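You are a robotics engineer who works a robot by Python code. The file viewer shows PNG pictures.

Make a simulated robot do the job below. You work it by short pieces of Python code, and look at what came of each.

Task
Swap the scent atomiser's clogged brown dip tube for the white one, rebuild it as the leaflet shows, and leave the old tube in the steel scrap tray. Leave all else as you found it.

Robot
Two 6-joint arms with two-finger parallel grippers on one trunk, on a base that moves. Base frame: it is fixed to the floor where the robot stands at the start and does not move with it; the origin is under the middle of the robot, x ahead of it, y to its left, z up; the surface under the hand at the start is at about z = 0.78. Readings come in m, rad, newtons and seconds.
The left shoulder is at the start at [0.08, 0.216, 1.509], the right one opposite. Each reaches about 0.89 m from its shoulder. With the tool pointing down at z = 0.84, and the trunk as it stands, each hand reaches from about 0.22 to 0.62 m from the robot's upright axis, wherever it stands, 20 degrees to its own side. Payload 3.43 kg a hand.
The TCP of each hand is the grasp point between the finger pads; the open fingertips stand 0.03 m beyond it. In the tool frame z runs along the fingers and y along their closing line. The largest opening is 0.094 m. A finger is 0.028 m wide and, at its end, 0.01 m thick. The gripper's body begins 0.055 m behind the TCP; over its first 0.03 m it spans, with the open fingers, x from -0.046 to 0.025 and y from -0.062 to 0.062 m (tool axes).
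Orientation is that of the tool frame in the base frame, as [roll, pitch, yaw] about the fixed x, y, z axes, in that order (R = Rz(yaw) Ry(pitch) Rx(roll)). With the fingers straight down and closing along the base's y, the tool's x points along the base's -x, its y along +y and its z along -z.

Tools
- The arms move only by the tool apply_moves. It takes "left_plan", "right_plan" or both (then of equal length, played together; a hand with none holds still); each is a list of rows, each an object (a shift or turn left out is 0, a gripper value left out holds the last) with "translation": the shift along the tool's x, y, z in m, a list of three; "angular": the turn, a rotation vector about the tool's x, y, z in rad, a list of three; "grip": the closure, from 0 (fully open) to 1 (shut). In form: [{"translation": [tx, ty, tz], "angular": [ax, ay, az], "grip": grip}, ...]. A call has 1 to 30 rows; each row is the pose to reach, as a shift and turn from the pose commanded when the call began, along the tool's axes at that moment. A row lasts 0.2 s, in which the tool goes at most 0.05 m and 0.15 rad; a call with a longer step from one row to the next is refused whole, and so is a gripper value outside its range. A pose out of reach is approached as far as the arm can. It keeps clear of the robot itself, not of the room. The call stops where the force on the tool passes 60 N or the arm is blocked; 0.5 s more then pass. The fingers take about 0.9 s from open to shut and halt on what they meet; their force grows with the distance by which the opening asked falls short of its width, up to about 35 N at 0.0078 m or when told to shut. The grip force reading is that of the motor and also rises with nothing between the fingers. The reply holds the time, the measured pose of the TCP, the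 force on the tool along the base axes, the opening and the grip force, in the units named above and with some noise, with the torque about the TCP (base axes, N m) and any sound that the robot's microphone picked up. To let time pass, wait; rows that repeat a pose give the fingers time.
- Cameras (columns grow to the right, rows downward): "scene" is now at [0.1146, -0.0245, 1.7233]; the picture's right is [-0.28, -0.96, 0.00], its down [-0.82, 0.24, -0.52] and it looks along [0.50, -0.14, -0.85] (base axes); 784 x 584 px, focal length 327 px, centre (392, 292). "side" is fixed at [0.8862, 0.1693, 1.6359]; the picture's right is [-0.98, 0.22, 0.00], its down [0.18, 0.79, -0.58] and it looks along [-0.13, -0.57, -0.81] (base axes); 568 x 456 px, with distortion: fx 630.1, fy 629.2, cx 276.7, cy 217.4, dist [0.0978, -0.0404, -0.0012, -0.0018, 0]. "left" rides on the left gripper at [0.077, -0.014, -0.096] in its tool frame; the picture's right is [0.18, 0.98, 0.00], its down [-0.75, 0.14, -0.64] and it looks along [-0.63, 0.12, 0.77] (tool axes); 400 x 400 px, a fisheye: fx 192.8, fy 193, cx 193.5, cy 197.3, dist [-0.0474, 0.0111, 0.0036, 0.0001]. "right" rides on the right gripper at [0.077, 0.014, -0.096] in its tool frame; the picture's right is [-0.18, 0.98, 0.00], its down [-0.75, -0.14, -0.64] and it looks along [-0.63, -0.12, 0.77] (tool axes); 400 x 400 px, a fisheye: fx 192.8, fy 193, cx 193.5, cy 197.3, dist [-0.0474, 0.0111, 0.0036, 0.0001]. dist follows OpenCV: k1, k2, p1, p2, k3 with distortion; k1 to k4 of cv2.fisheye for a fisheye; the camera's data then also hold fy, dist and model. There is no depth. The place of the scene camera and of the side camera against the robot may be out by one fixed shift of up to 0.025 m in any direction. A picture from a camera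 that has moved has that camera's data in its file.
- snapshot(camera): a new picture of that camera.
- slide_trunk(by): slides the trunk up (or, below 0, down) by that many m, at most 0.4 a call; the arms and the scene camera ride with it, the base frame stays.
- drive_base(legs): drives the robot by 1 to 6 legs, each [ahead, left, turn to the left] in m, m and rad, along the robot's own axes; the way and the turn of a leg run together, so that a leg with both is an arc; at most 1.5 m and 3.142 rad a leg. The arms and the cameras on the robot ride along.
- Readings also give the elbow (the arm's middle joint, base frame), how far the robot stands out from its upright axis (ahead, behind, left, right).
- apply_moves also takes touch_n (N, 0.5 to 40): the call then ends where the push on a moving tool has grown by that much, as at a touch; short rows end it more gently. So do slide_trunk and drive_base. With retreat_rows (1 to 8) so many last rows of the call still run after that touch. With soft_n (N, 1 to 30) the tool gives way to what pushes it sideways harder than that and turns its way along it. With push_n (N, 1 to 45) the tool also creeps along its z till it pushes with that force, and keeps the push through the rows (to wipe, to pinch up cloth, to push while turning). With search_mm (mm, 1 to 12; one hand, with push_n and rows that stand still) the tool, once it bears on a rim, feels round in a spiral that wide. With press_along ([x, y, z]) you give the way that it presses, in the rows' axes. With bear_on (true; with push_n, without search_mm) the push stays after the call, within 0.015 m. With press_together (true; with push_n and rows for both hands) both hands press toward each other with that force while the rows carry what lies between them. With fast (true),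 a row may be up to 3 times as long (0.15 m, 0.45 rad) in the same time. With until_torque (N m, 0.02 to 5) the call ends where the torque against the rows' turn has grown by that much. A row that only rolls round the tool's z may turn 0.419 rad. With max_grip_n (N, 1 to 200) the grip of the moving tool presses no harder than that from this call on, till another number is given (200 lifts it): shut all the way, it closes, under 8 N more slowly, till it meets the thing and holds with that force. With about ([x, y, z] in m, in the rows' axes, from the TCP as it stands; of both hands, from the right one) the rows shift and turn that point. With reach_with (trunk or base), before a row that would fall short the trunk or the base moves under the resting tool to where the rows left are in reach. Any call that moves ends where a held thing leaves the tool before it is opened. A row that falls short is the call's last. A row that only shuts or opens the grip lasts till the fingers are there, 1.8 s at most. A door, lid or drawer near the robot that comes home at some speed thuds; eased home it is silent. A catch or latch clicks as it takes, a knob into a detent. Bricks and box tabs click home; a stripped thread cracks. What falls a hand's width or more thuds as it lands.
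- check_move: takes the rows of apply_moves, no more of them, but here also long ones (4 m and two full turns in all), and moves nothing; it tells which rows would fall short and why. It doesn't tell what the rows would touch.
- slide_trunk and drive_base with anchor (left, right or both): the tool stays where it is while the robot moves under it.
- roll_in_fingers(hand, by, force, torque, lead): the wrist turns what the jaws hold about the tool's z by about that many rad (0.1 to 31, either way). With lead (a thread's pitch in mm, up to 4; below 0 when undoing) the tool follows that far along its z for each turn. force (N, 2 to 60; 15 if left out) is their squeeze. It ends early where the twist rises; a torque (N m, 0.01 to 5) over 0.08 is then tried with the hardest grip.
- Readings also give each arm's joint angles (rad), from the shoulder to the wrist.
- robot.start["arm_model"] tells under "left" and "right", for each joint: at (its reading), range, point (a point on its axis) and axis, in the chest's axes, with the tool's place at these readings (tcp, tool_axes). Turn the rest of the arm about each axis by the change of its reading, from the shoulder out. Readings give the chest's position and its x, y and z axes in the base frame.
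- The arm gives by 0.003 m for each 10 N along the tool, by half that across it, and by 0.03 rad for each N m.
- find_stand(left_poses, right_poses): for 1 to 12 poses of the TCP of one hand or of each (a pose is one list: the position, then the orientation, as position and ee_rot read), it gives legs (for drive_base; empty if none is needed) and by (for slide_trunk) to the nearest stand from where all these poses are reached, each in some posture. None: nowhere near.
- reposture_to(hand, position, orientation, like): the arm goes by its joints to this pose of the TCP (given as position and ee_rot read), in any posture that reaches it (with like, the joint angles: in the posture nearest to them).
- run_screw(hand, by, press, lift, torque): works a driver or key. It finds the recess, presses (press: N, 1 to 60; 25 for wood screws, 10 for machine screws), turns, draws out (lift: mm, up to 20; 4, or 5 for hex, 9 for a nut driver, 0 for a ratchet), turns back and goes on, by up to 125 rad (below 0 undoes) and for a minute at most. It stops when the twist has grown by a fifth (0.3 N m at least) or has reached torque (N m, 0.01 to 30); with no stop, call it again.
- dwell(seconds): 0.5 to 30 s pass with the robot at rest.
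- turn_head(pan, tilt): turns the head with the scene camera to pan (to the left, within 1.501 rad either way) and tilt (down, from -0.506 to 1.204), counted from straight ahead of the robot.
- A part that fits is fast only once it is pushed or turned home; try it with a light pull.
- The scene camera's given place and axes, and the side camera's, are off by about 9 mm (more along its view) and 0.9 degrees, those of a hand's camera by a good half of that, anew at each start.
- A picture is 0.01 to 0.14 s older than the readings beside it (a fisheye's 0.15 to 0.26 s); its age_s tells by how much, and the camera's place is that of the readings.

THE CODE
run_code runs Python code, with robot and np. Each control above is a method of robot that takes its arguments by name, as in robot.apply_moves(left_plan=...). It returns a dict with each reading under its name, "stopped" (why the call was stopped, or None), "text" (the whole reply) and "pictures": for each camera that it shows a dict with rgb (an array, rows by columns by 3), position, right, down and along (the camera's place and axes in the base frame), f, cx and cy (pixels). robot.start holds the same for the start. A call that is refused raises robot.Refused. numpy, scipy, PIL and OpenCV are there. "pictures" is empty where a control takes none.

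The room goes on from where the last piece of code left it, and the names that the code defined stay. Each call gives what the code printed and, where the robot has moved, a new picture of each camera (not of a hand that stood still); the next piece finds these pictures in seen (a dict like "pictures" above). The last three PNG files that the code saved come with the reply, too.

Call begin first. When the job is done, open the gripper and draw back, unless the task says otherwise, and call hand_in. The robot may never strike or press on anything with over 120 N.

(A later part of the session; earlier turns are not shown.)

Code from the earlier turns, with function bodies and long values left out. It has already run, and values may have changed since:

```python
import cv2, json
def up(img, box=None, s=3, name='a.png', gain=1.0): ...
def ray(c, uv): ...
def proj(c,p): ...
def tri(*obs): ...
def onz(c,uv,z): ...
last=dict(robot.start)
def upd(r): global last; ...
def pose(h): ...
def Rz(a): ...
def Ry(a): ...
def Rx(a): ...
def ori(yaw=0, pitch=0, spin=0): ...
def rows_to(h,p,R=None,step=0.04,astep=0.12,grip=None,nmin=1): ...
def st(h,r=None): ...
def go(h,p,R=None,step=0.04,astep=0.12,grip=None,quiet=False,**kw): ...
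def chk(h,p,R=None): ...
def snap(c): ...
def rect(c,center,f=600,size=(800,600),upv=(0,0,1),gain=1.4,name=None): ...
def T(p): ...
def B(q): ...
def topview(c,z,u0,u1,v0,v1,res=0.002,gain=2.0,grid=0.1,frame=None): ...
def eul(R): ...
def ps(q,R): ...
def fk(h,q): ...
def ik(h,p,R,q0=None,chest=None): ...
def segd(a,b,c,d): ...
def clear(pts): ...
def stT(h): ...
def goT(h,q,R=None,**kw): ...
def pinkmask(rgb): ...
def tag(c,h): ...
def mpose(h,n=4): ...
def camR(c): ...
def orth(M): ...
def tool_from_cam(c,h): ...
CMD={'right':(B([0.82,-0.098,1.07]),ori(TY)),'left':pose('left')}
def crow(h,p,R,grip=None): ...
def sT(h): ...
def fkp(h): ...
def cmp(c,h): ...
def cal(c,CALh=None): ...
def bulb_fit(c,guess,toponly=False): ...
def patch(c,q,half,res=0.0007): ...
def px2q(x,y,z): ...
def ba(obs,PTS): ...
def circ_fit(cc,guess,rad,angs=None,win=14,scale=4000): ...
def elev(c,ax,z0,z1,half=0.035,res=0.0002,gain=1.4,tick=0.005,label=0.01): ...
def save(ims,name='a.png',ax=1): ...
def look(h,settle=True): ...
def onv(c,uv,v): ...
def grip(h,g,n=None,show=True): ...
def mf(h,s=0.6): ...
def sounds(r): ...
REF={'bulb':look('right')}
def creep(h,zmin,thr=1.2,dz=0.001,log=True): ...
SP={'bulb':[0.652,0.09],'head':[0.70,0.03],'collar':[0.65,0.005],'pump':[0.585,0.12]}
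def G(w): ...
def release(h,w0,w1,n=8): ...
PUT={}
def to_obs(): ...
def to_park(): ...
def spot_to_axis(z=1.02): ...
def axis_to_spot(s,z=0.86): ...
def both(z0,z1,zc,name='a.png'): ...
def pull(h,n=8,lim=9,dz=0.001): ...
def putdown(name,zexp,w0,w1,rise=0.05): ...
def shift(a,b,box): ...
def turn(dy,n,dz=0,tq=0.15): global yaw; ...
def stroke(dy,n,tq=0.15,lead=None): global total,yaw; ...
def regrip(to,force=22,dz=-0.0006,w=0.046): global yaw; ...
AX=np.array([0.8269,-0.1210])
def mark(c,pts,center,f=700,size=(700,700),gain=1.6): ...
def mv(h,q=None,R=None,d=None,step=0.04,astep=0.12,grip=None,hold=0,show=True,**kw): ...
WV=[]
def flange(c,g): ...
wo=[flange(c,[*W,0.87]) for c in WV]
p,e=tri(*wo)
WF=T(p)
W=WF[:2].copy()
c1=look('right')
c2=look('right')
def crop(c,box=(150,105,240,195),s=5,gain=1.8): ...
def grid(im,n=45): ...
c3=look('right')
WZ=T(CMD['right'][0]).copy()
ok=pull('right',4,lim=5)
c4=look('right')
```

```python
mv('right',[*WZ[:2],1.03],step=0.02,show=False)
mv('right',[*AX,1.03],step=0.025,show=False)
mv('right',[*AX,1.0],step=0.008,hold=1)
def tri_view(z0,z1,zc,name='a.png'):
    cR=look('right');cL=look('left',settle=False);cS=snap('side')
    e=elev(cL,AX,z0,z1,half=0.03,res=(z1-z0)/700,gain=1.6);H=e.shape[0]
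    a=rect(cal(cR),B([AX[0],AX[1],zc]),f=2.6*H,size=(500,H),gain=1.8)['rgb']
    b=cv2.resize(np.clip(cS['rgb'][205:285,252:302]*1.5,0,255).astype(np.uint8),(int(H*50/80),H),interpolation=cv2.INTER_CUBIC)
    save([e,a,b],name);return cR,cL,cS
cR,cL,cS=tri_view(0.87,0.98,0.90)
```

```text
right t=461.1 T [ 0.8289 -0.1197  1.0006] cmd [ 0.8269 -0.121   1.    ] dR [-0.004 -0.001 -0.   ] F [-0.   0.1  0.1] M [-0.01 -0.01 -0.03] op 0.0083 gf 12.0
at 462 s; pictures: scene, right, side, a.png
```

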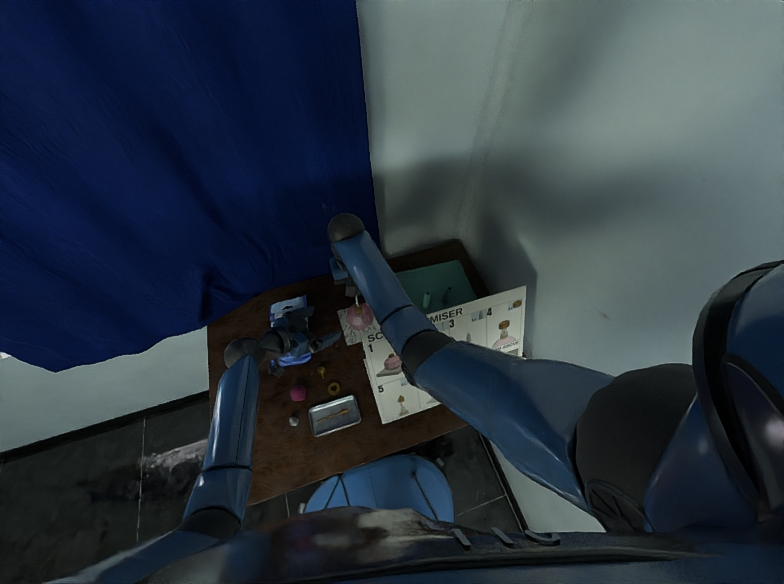

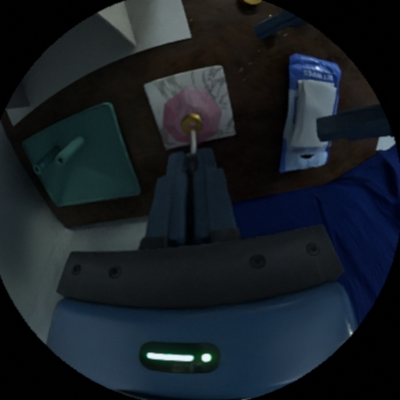

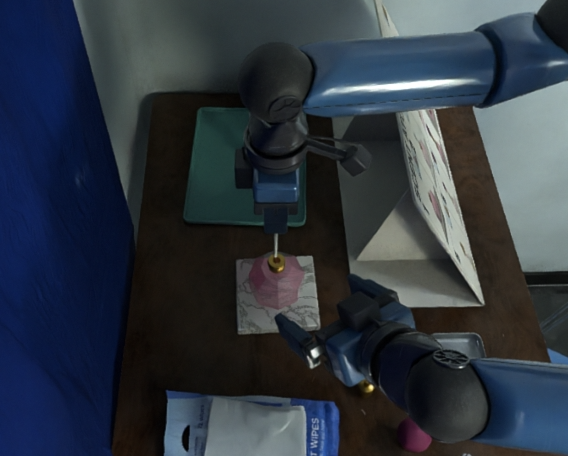

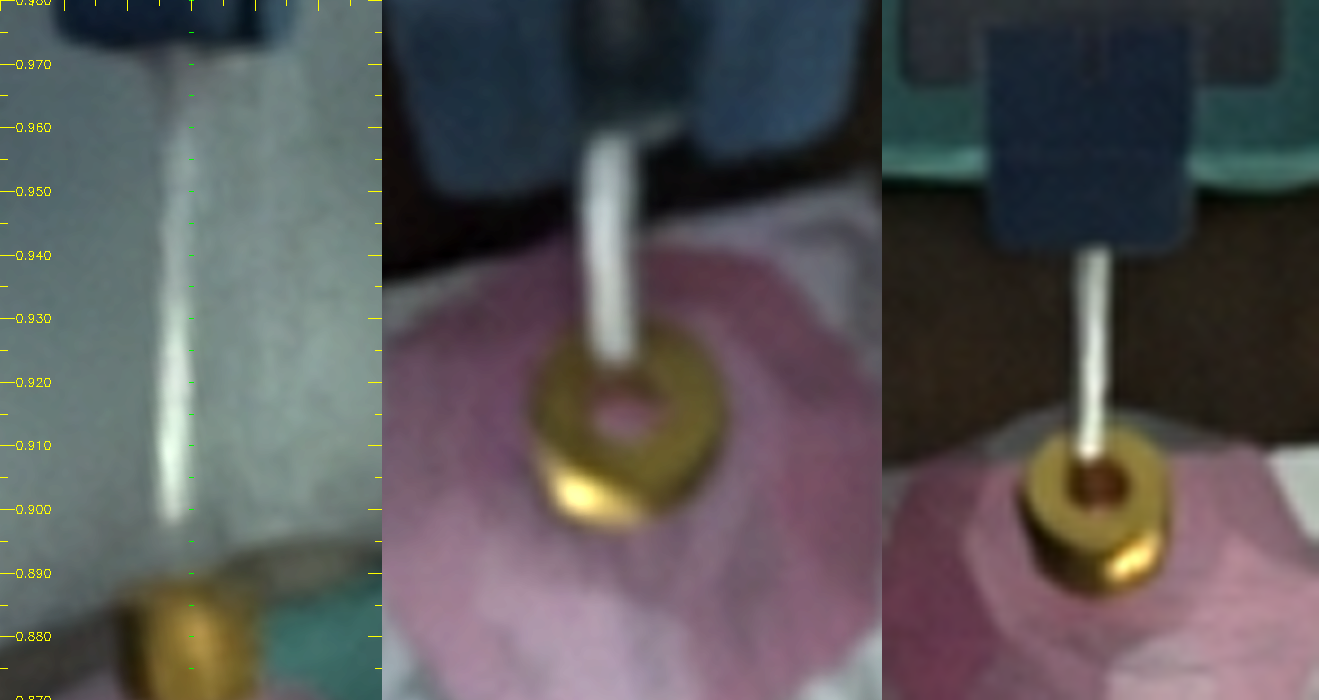

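```python
mv('right',d=[-0.0015,-0.0015,-0.005],step=0.003,hold=2)
cR,cL,cS=tri_view(0.87,0.98,0.90)
cmp(cR,'right')
```

```text
right t=462.4 T [ 0.827  -0.1219  0.9945] cmd [ 0.8254 -0.1225  0.995 ] dR [-0.004 -0.001 -0.   ] F [-0.7 -0.3 -0.9] M [ 0.01 -0.03 -0.02] op 0.0083 gf 12.7
  read-cmd [ 1.6  0.7 -0.5] cam-cmd [ 1.4  0.5 -0.9] fk-cmd [2.5 2.4 0.1] camrot [-0.0037 -0.0001 -0.004 ]
at 463 s; pictures: scene, right, side, a.png
```

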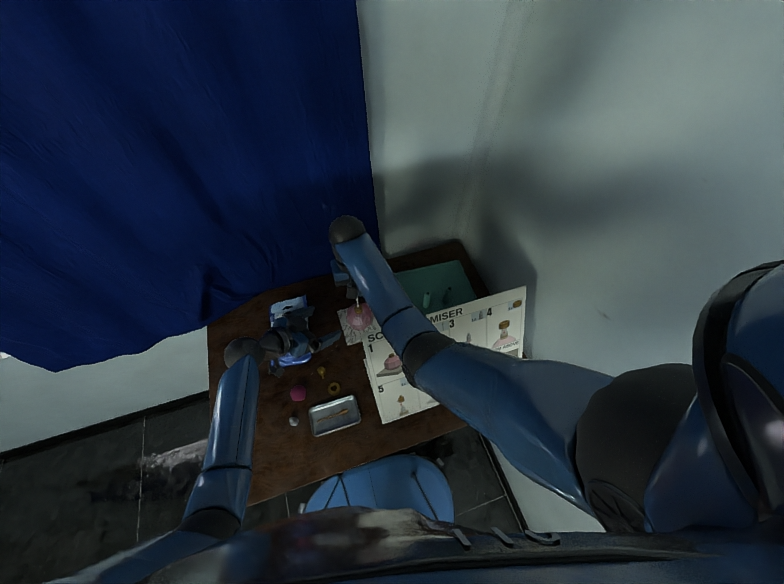

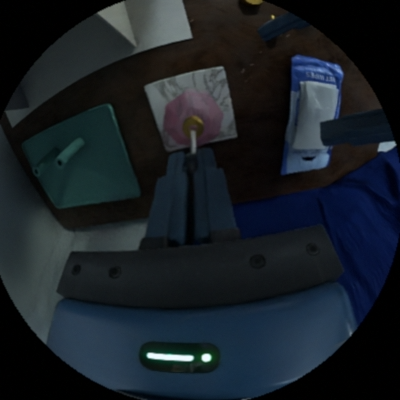

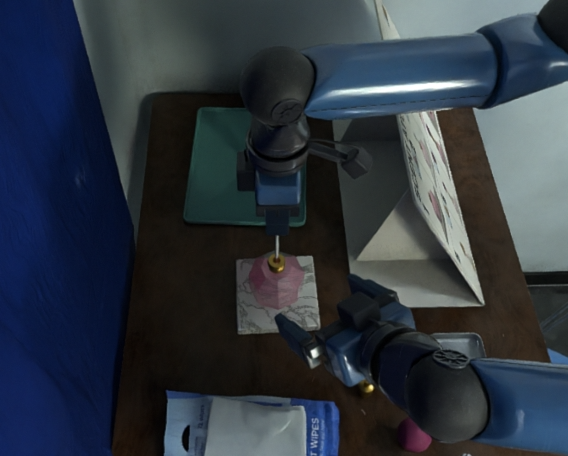

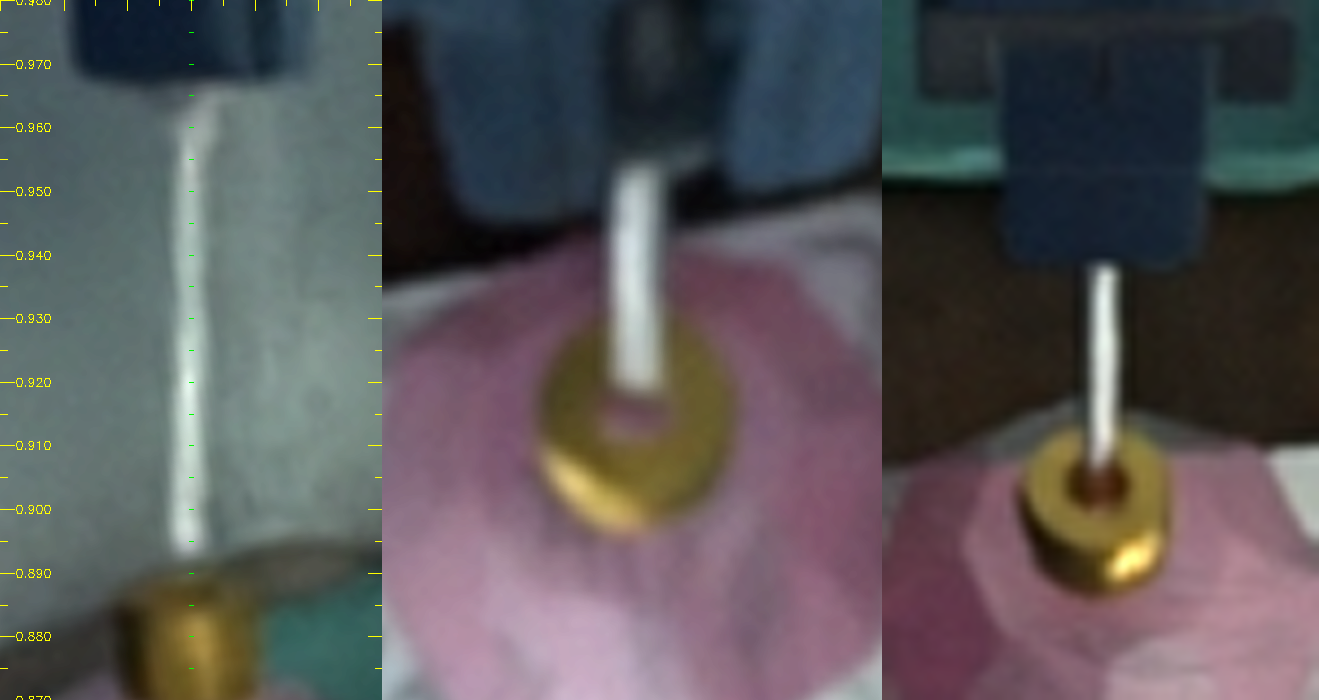

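```python
def resync(h,d): CMD[h]=(CMD[h][0]+B(d),CMD[h][1])
resync('right',[0.0013,0.0013,0])
mv('right',[*AX,0.98],step=0.002,touch_n=2.5,hold=1)
if not last['stopped']:
    mv('right',[*AX,0.93],step=0.004,touch_n=2.5,hold=1)
if not last['stopped']:
    creep('right',0.914,thr=2.0,dz=0.001)
cR,cL,cS=tri_view(0.81,0.92,0.89)
```

```text
right t=465.2 T [ 0.827  -0.1216  0.9795] cmd [ 0.8269 -0.121   0.98  ] dR [-0.004 -0.001 -0.   ] F [-0.3  1.1  0.6] M [ 0.01 -0.02  0.  ] op 0.0083 gf 13.2
right t=468.2 T [ 0.8273 -0.1188  0.9304] cmd [ 0.8269 -0.121   0.93  ] dR [-0.004 -0.001 -0.   ] F [-1.2  0.4  0.3] M [ 0.01 -0.05 -0.01] op 0.0083 gf 12.3
  z 0.9290 read 0.9292 [-0.24  0.12  0.01] 0.0083
  z 0.9280 read 0.9281 [-0.1   0.23 -0.18] 0.0083
  z 0.9270 read 0.9278 [0.14 0.4  0.01] 0.0083
  z 0.9260 read 0.9261 [0.45 0.01 0.09] 0.0083
  z 0.9250 read 0.9250 [-0.   -0.22  0.12] 0.0083
  z 0.9240 read 0.9237 [ 0.04  0.12 -0.27] 0.0083
  z 0.9230 read 0.9219 [-0.18  0.06 -0.04] 0.0083
  z 0.9220 read 0.9212 [-0.22 -0.12  0.04] 0.0083
  z 0.9210 read 0.9211 [-0.37 -0.3  -0.01] 0.0083
  z 0.9200 read 0.9195 [0.06 0.13 0.18] 0.0083
  z 0.9190 read 0.9190 [0.23 0.43 0.11] 0.0083
  z 0.9180 read 0.9181 [ 0.11  0.38 -0.22] 0.0083
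  z 0.9170 read 0.9182 [-0.36 -0.04 -0.09] 0.0083
  z 0.9160 read 0.9174 [-0.32  0.08  0.61] 0.0083
  z 0.9150 read 0.9174 [ 0.52 -0.15  2.92] 0.0083
at 482 s; pictures: scene, right, side, a.png
```

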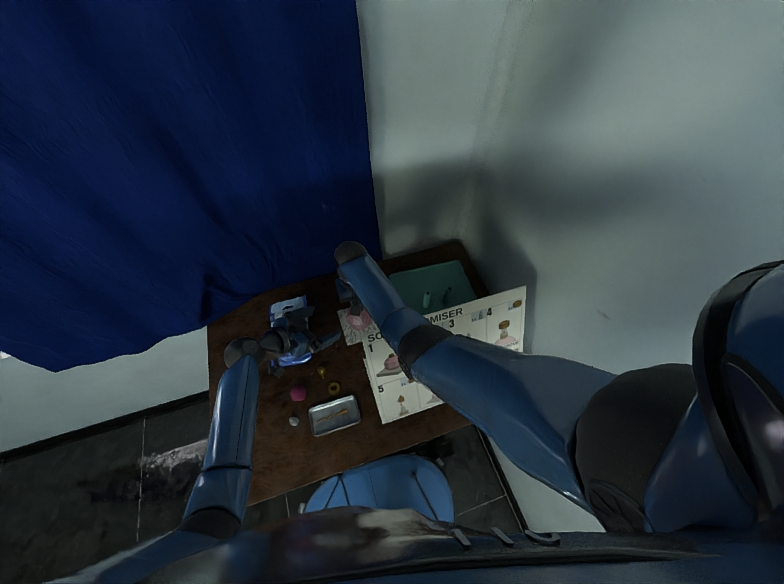

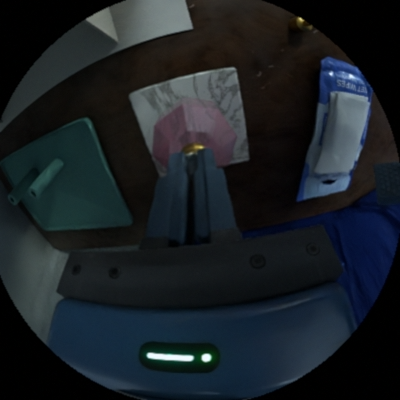

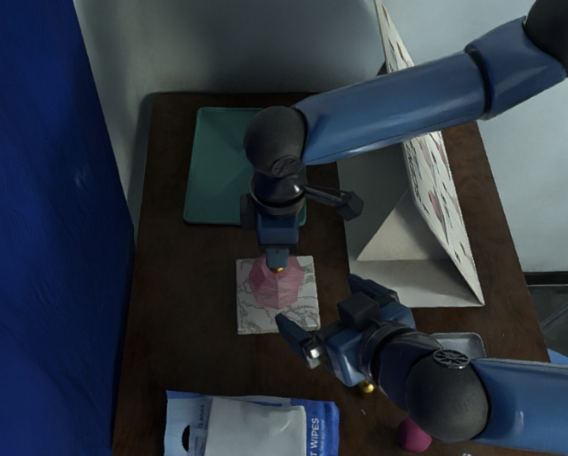

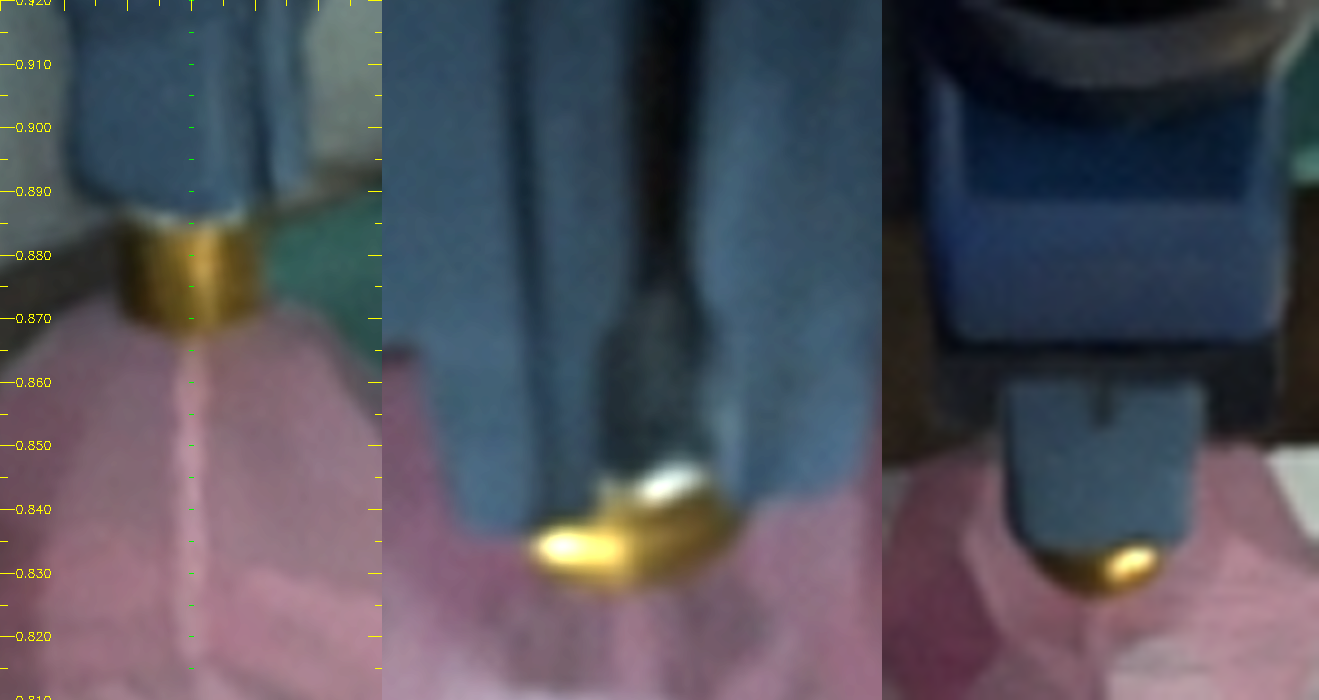

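```python
mv('right',d=[0,0,0.0008],hold=2)
release('right',0.0083,0.03,n=6)
mv('right',[*AX,0.945],step=0.006,hold=1)
cR=look('right');cL=look('left',settle=False)
save([elev(REF['pump_upL'],AX,0.80,0.92,half=0.03,gain=1.6),elev(cL,AX,0.80,0.92,half=0.03,gain=1.6),grid(crop(REF['tube_above'],(150,100,240,200),6),54),grid(crop(cR,(150,100,240,200),6),54)])
def rel_offset(ref,cur,z=0.797,box=(0.77,0.885,-0.18,-0.062)):
    # how far the hand stands from where it stood in ref, from the marble's top, with both at their commanded poses
    ims=[]
    for c in (ref,cur):
        d=dict(c);d['tp'],d['tR']=c['cmd']
        ims.append(cv2.cvtColor(topview(cal(d),z,box[0]-0.03,box[1]+0.03,box[2]-0.03,box[3]+0.03,res=0.0005,gain=1,grid=0),cv2.COLOR_RGB2GRAY).astype(np.float32))
    a,b=[cv2.GaussianBlur(i,(0,0),1.5)-cv2.GaussianBlur(i,(0,0),10) for i in ims]
    H=a.shape[0];y0=int(H*0.62);t=a[y0:H-25,25:-25]
    m=cv2.matchTemplate(b[y0-15:H-10,10:-10],t,cv2.TM_CCOEFF_NORMED);_,mx,_,(x,y)=cv2.minMaxLoc(m)
    dx=0.5*(m[y,x-1]-m[y,x+1])/(m[y,x-1]-2*mx+m[y,x+1]);dy=0.5*(m[y-1,x]-m[y+1,x])/(m[y-1,x]-2*mx+m[y+1,x])
    return np.array([(y+dy-15)*0.0005,(x+dx-15)*0.0005]),mx
for k in ('tube_above','pump_up','head','head_up','collar_up','bulb','bulb_up','tube_up'): print(k,rel_offset(REF[k],cR))
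```

```text
right t=482.9 T [ 0.8283 -0.121   0.9174] cmd [ 0.8269 -0.121   0.9158] dR [-0.004 -0.002 -0.   ] F [ 0.7 -1.3  2.1] M [-0.05  0.04  0.04] op 0.0083 gf 12.7
right t=484.7 T [ 0.8273 -0.1203  0.916 ] cmd [ 0.8269 -0.121   0.9158] dR [-0.002 -0.001 -0.   ] F [-0.2 -0.7 -0.1] M [ 0.02 -0.01  0.  ] op 0.0299 gf 0.1
right t=486.1 T [ 0.8273 -0.1217  0.945 ] cmd [ 0.8269 -0.121   0.945 ] dR [-0.002 -0.001 -0.   ] F [-0.3 -0.6 -0.7] M [ 0.03  0.02 -0.01] op 0.0299 gf 0.2
tube_above (array([0.0002, 0.0005], dtype=float32), 0.9849837422370911)
pump_up (array([0.0002, 0.    ], dtype=float32), 0.9854755997657776)
head (array([-0.001 , -0.0008], dtype=float32), 0.9855322241783142)
head_up (array([-0.0001, -0.001 ], dtype=float32), 0.9683821797370911)
collar_up (array([ 0.0004, -0.001 ], dtype=float32), 0.9754130840301514)
bulb (array([0.0004, 0.0004], dtype=float32), 0.9699054956436157)
bulb_up (array([-0.0004,  0.0002], dtype=float32), 0.9675143361091614)
tube_up (array([0.0014, 0.0002], dtype=float32), 0.9664271473884583)
at 487 s; pictures: scene, right, side, a.png
```

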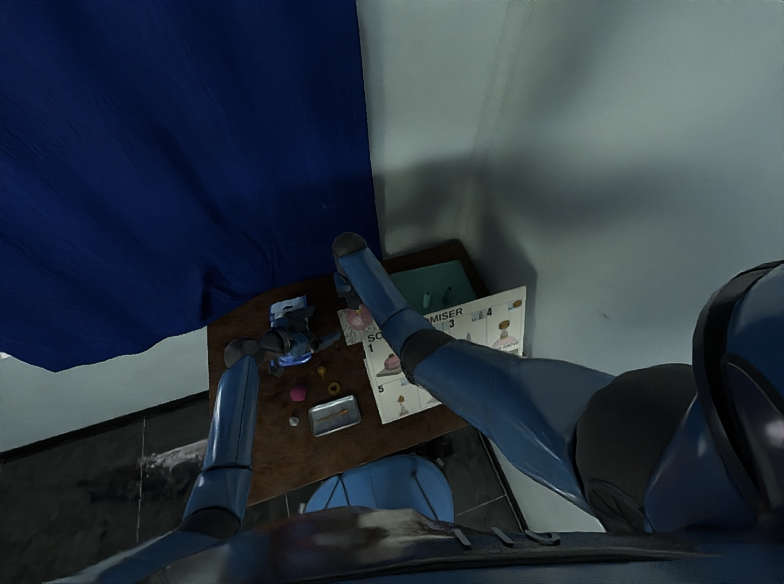

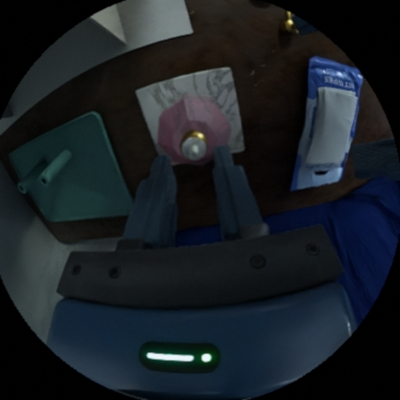

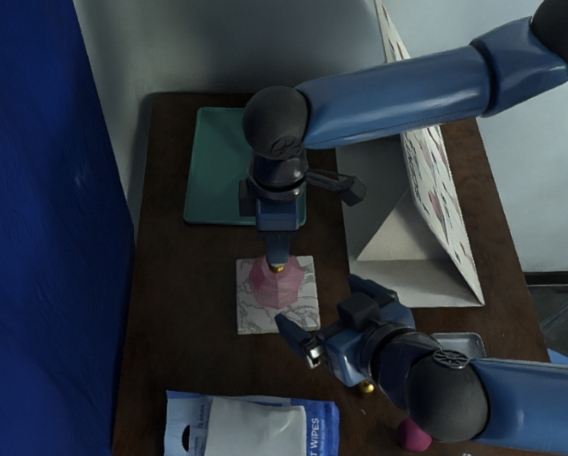

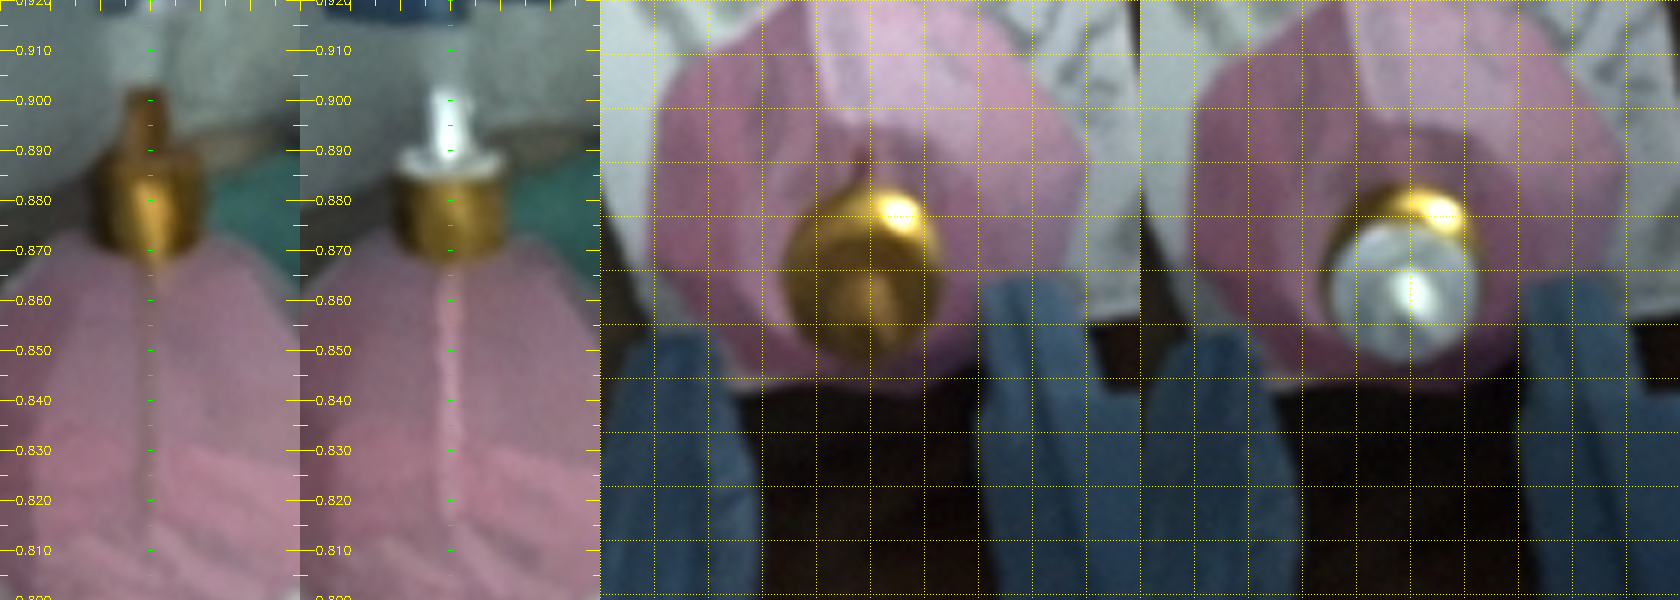

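```python
def pix_off(ref,cur,q,half=16):
    # shift of the part in the picture, as a hand offset (u,v) to be taken out
    d=dict(ref);d['tp'],d['tR']=ref['cmd'];cc=cal(d);uv=proj(cc,B(q));x,y=np.round(uv).astype(int)
    A=cv2.GaussianBlur(ref['rgb'].astype(np.float32),(0,0),0.8);Bb=cv2.GaussianBlur(cur['rgb'].astype(np.float32),(0,0),0.8)
    m=cv2.matchTemplate(Bb[y-half-8:y+half+9,x-half-8:x+half+9],A[y-half:y+half+1,x-half:x+half+1],cv2.TM_CCOEFF_NORMED);_,mx,_,(i,j)=cv2.minMaxLoc(m)
    dx=0.5*(m[j,i-1]-m[j,i+1])/(m[j,i-1]-2*mx+m[j,i+1]);dy=0.5*(m[j-1,i]-m[j+1,i])/(m[j-1,i]-2*mx+m[j+1,i])
    p=onz(cc,uv+[i+dx-8,j+dy-8],q[2]);return (T(p)-q)[:2],mx
def fetch(name,w,zc,half=14):
    q=PUT[name][0]
    to_park()
    mv('right',grip=G(w),hold=1,show=False)
    axis_to_spot(q[:2],q[2]+0.05)
    c=look('right')
    if name+'_above' in PUT:
        e,mx=pix_off(PUT[name+'_above'],c,np.array([q[0],q[1],zc]),half);print('above: part off by',e,mx)
        assert np.linalg.norm(e)<0.004
    else: e=np.zeros(2)
    mv('right',[q[0]+e[0],q[1]+e[1],q[2]+0.0003],step=0.005,touch_n=3,hold=1)
    c=look('right')
    return c
c=fetch('pump',0.035,0.80)
e,mx=pix_off(PUT['pump_open'],c,np.array([*SP['pump'],0.80]),14);print(e,mx)
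save([grid(crop(PUT['pump_open'],(150,125,240,215),6,1.3),54),grid(crop(c,(150,125,240,215),6,1.3),54)])
```

```text
left t=490.0 T [0.7217 0.3023 1.0193] cmd [0.72 0.3  1.02] dR [-0.001 -0.004  0.003] F [-0.5  0.6  0.1] M [-0.02 -0.02 -0.05] op 0.0941 gf 0.1
right t=497.1 T [0.5896 0.1174 0.8677] cmd [0.59   0.118  0.8672] dR [-0.002 -0.001 -0.   ] F [-0.1 -0.2 -1. ] M [0.04 0.01 0.02] op 0.0351 gf 0.0
above: part off by [0.0002 0.0001] 0.9541103839874268
right t=500.3 T [0.5892 0.1175 0.8177] cmd [0.5902 0.1181 0.8175] dR [-0.002 -0.001 -0.   ] F [-0.7 -0.4 -0.9] M [0.01 0.01 0.03] op 0.0351 gf 0.0
[0.0008 0.0004] 0.9210991263389587
at 501 s; pictures: scene, right, left, side, a.png
```

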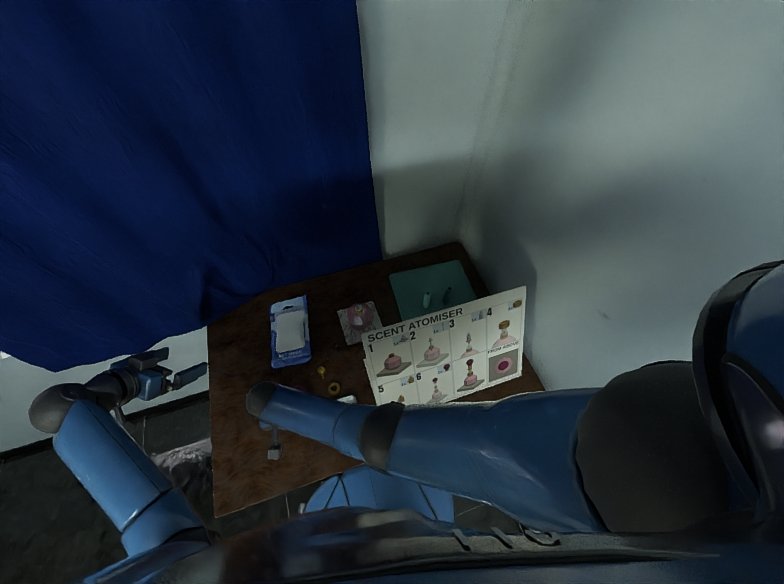

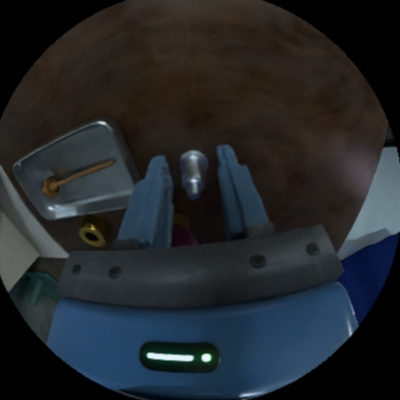

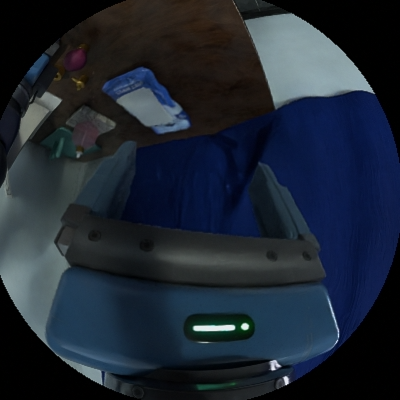

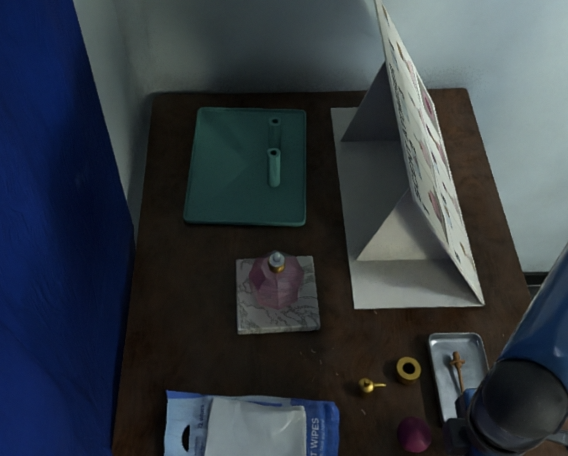

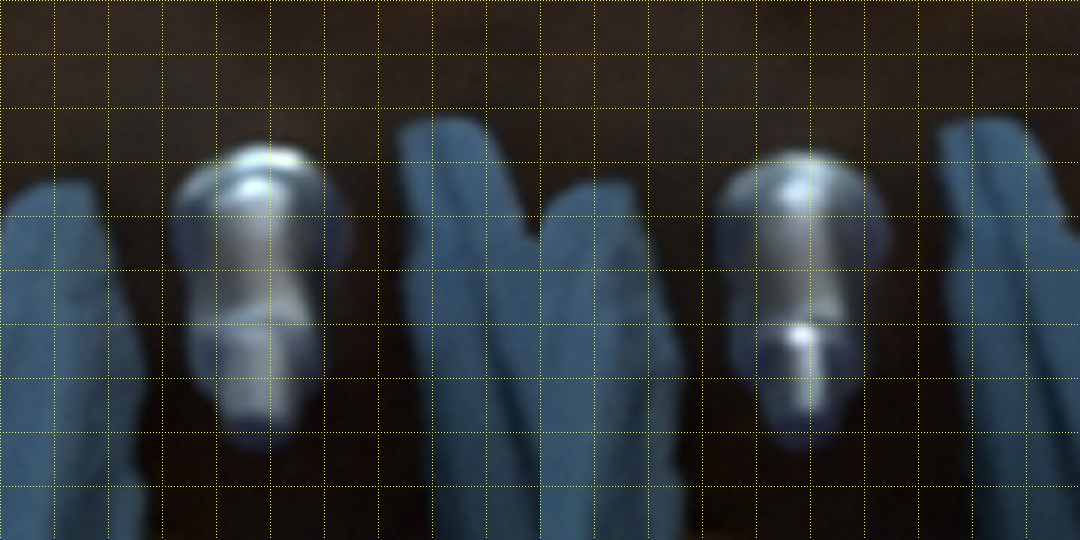

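```python
mv('right',d=[0.0003,0.0001,0],hold=1,show=False)
r=grip('right',1.0,18)
mv('right',d=[0,0,0.02],step=0.005,show=False)
spot_to_axis();to_obs()
mv('right',[*AX,0.952],step=0.012,hold=1)
cR=look('right');print(rel_offset(REF['pump_up'],cR))
save([grid(crop(REF['pump_up'],(150,105,240,215),6,1.8),54),grid(crop(cR,(150,105,240,215),6,1.8),54)],'b.png')
mv('right',[*AX,0.941],step=0.004,hold=1)
cR,cL,cS=tri_view(0.86,0.94,0.905)
```

```text
right t=503.3 T [0.5897 0.1175 0.8175] cmd [0.5905 0.1182 0.8175] dR [-0.002 -0.001 -0.   ] F [-0.5 -1.2  0.4] M [-0.05  0.01 -0.01] op 0.0147 gf 15.4
right t=509.6 T [ 0.8261 -0.1209  1.0198] cmd [ 0.8269 -0.121   1.02  ] dR [-0.002 -0.001 -0.   ] F [-0.  -0.3  0.4] M [-0.    0.02 -0.02] op 0.0147 gf 16.0
left t=512.6 T [ 0.7656 -0.0032  0.9534] cmd [ 0.765 -0.005  0.955] dR [-0.003 -0.003  0.001] F [ 0.2 -0.4 -0.6] M [ 0.03 -0.   -0.01] op 0.0941 gf 0.1
right t=514.3 T [ 0.8262 -0.1211  0.9515] cmd [ 0.8269 -0.121   0.952 ] dR [-0.002 -0.001 -0.   ] F [ 0.1 -1.   0. ] M [-0.01  0.02 -0.03] op 0.0147 gf 15.8
(array([-0.0006, -0.0001], dtype=float32), 0.9859168529510498)
right t=515.7 T [ 0.8267 -0.1209  0.9421] cmd [ 0.8269 -0.121   0.941 ] dR [-0.003  0.002 -0.003] F [ 0.2  0.9 -0.2] M [-0.01  0.01  0.  ] op 0.0147 gf 15.2
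at 516 s; pictures: scene, right, left, side, b.png, a.png
```

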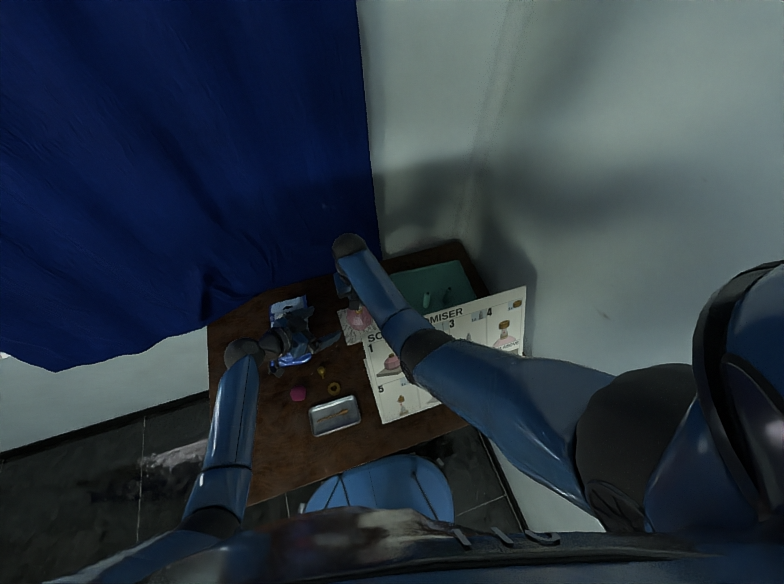

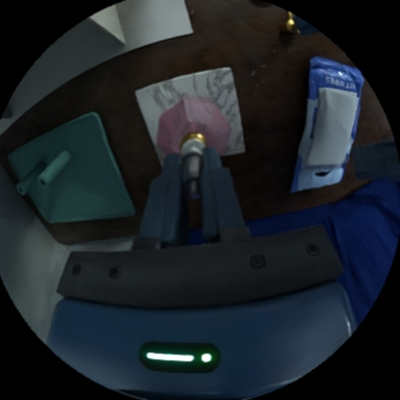

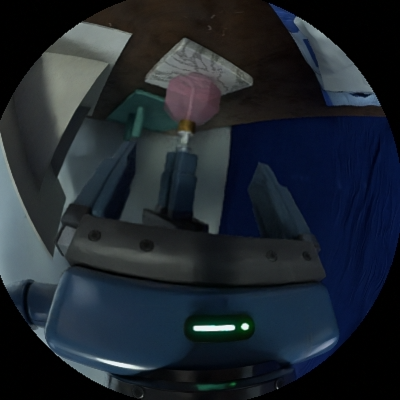

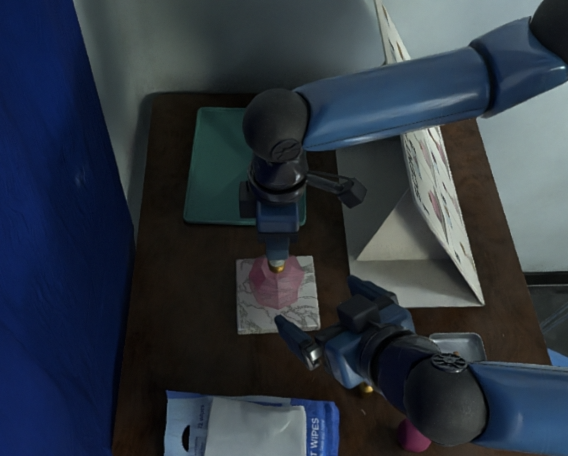

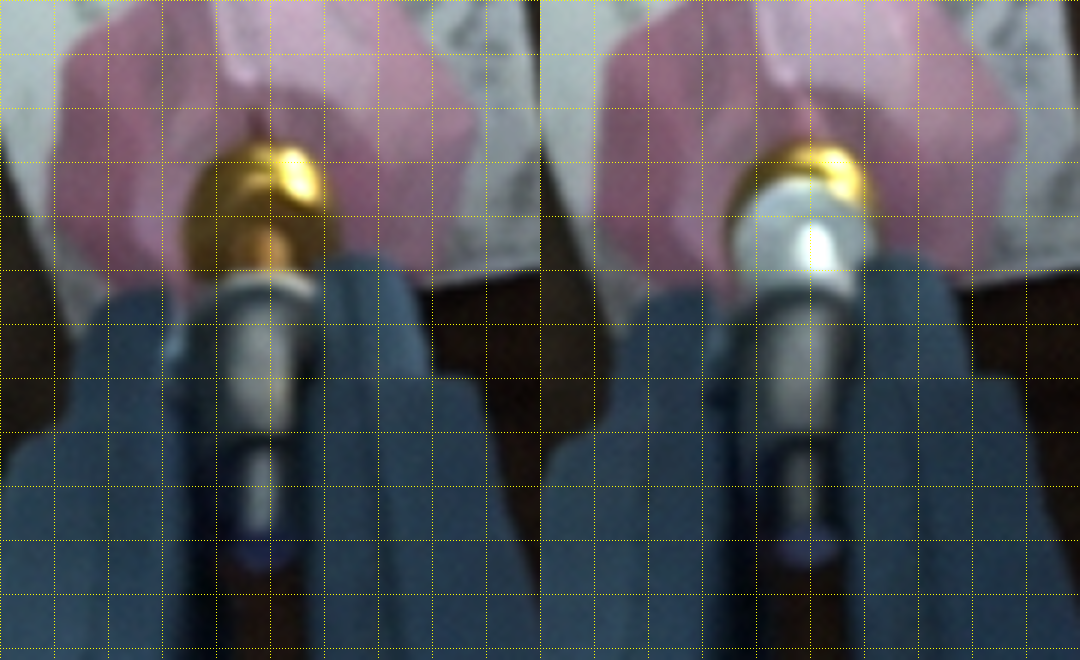

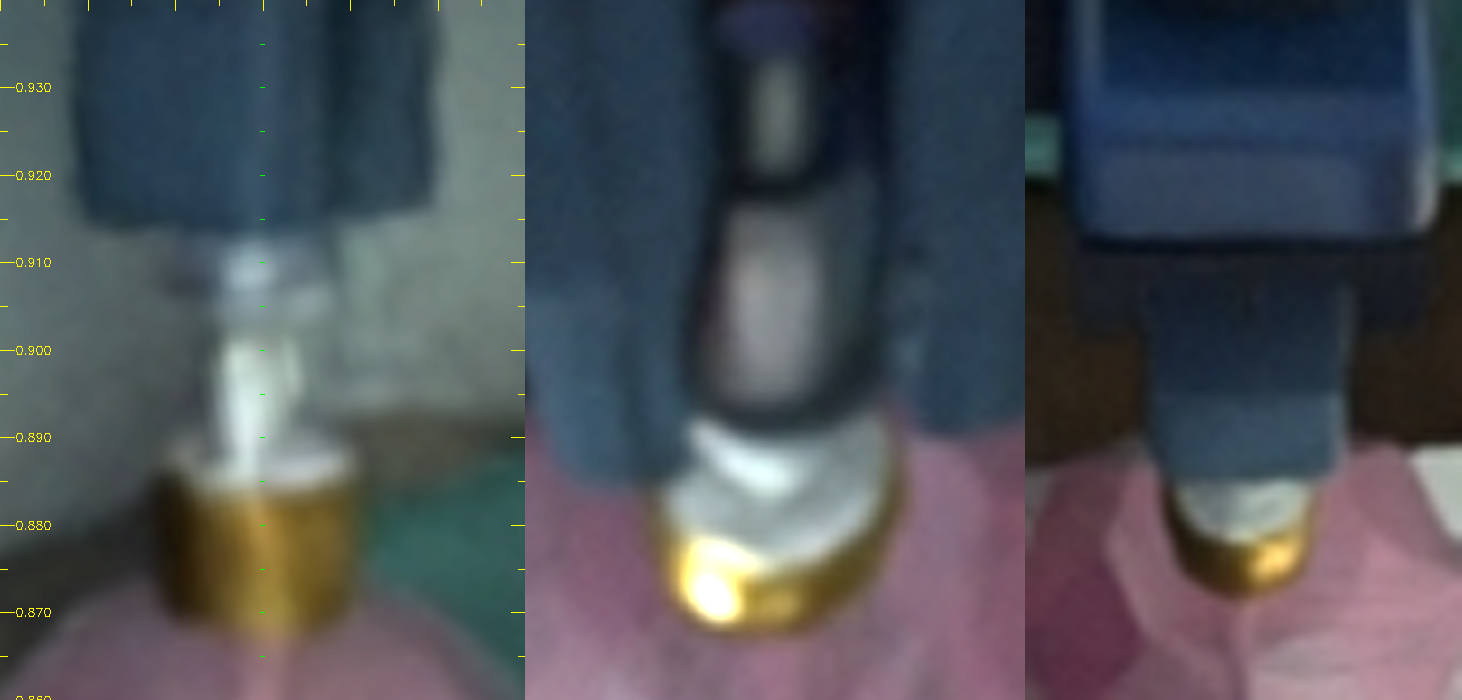

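```python
creep('right',0.920,thr=3.0,dz=0.001)
cR,cL,cS=tri_view(0.86,0.94,0.905)
```

```text
z 0.9400 read 0.9416 [-0.04 -0.12  0.08] 0.0147
  z 0.9390 read 0.9398 [-0.23 -0.06 -0.09] 0.0147
  z 0.9380 read 0.9378 [ 0.31  0.05 -0.02] 0.0147
  z 0.9370 read 0.9381 [ 0.1   0.49 -0.47] 0.0147
  z 0.9360 read 0.9371 [-0.07 -0.21 -0.13] 0.0147
  z 0.9350 read 0.9353 [ 0.04 -0.1   0.32] 0.0147
  z 0.9340 read 0.9354 [ 0.15 -0.1  -0.09] 0.0147
  z 0.9330 read 0.9334 [0.28 0.07 0.07] 0.0147
  z 0.9320 read 0.9317 [-0.3  -0.03 -0.1 ] 0.0147
  z 0.9310 read 0.9298 [-0.13 -0.18 -0.36] 0.0147
  z 0.9300 read 0.9297 [-0.   -0.64 -0.07] 0.0147
  z 0.9290 read 0.9286 [-0.27 -0.5  -0.01] 0.0147
  z 0.9280 read 0.9283 [-0.35  0.07 -0.18] 0.0147
  z 0.9270 read 0.9257 [-0.59  0.02 -0.12] 0.0147
  z 0.9260 read 0.9252 [-1.03 -0.3  -0.03] 0.0147
  z 0.9250 read 0.9254 [-0.99 -0.35  0.58] 0.0147
  z 0.9240 read 0.9239 [-1.13 -0.14  0.37] 0.0147
  z 0.9230 read 0.9239 [-1.16 -0.42  2.61] 0.0147
  z 0.9220 read 0.9239 [-1.14 -0.34  5.24] 0.0147
at 534 s; pictures: scene, right, side, a.png
```

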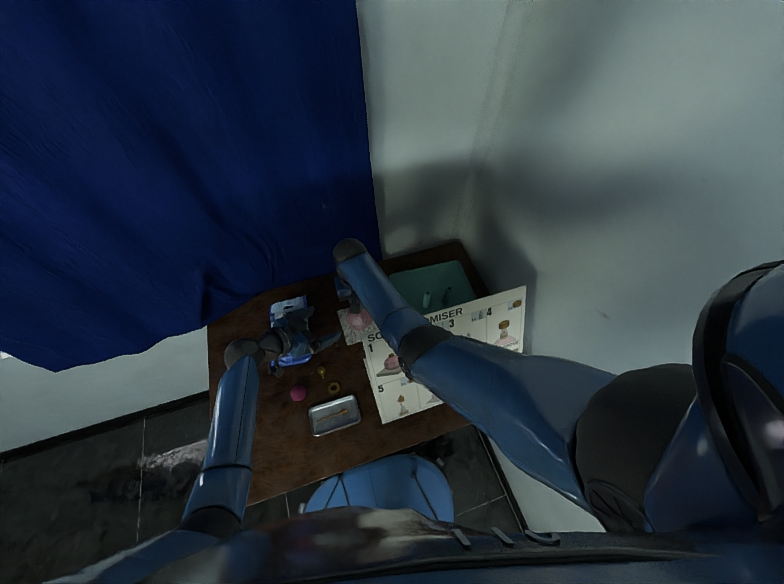

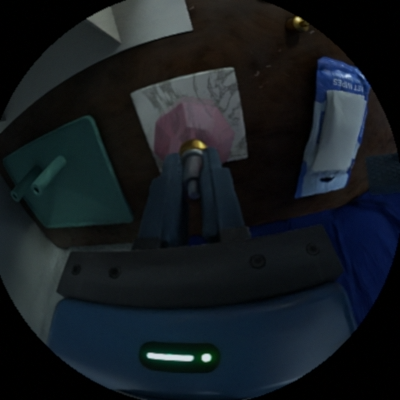

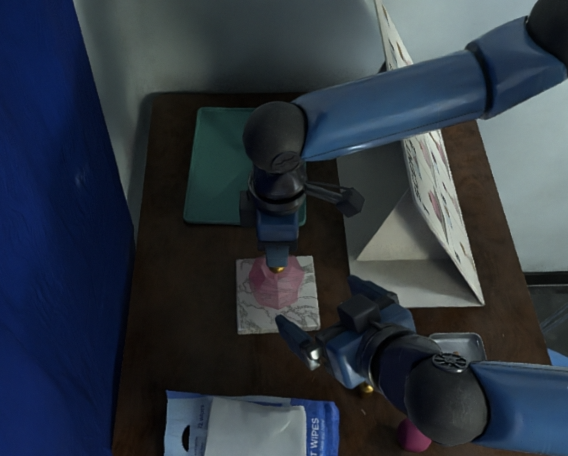

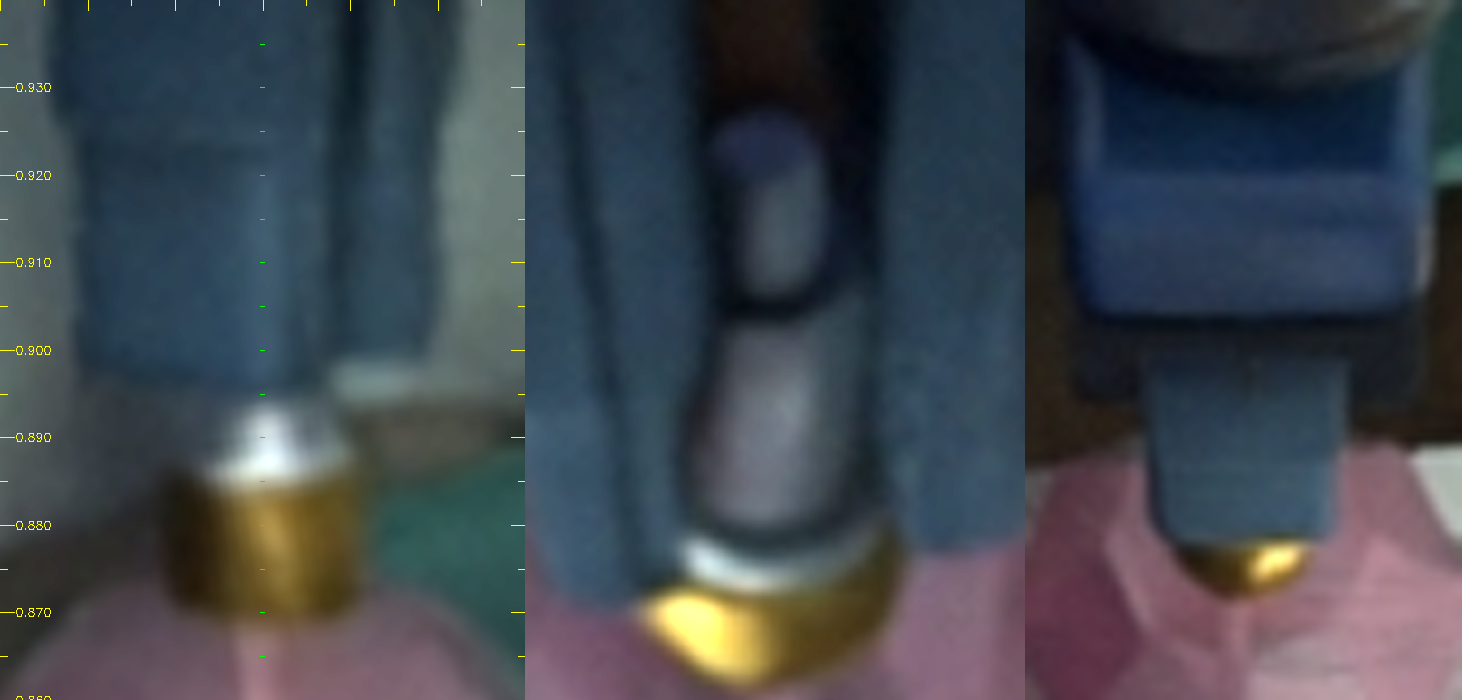

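```python
mv('right',d=[0,0,0.0017],hold=2)
release('right',0.0147,0.04,n=6)
c=look('right')
mv('right',[*AX,0.97],step=0.008,hold=1)
cL=look('left')
save([elev(REF['collar_upL'],AX,0.85,0.95,half=0.03,gain=1.6),elev(cL,AX,0.85,0.95,half=0.03,gain=1.6),grid(crop(REF['pump_open'],(150,115,240,215),5),45),grid(crop(c,(150,115,240,215),5),45)],'b.png')
c=fetch('collar',0.05,0.80,half=20)
e,mx=pix_off(PUT['collar_open'],c,np.array([*SP['collar'],0.80]),24);print(e,mx)
save([grid(crop(PUT['collar_open'],(150,125,240,215),6,1.5),54),grid(crop(c,(150,125,240,215),6,1.5),54)])
```

```text
right t=534.5 T [ 0.8272 -0.1206  0.9239] cmd [ 0.8269 -0.121   0.9237] dR [ 0.001 -0.001 -0.003] F [-0.3 -1.4  3.1] M [-0.03  0.   -0.02] op 0.0147 gf 15.6
right t=536.3 T [ 0.8267 -0.1193  0.9237] cmd [ 0.8269 -0.121   0.9237] dR [ 0.001 -0.    -0.003] F [-0.4  0.4 -0.2] M [-0.01 -0.05  0.01] op 0.0398 gf 0.1
right t=538.6 T [ 0.8278 -0.1217  0.9708] cmd [ 0.8269 -0.121   0.97  ] dR [ 0.001 -0.    -0.003] F [-0.7  0.8 -0.1] M [-0.    0.05  0.  ] op 0.0398 gf 0.0
left t=542.5 T [0.7197 0.2987 1.0184] cmd [0.72 0.3  1.02] dR [-0.002 -0.002  0.002] F [-0.6  0.5  0.5] M [-0.01 -0.    0.02] op 0.0941 gf 0.0
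right t=548.6 T [ 0.6462 -0.0037  0.8651] cmd [ 0.646  -0.003   0.8638] dR [-0.007 -0.001 -0.004] F [-0.   0.1  0.7] M [-0.01  0.01  0.01] op 0.0496 gf 0.1
above: part off by [-0.0014  0.0003] 0.8676270842552185
right t=551.8 T [ 0.6441 -0.0028  0.8139] cmd [ 0.6446 -0.0027  0.8141] dR [-0.007 -0.003 -0.004] F [-0.5  0.6  0.3] M [0.01 0.01 0.02] op 0.0496 gf 0.0
[ 0.0018 -0.0002] 0.8736962676048279
at 552 s; pictures: scene, right, left, side, b.png, a.png
```

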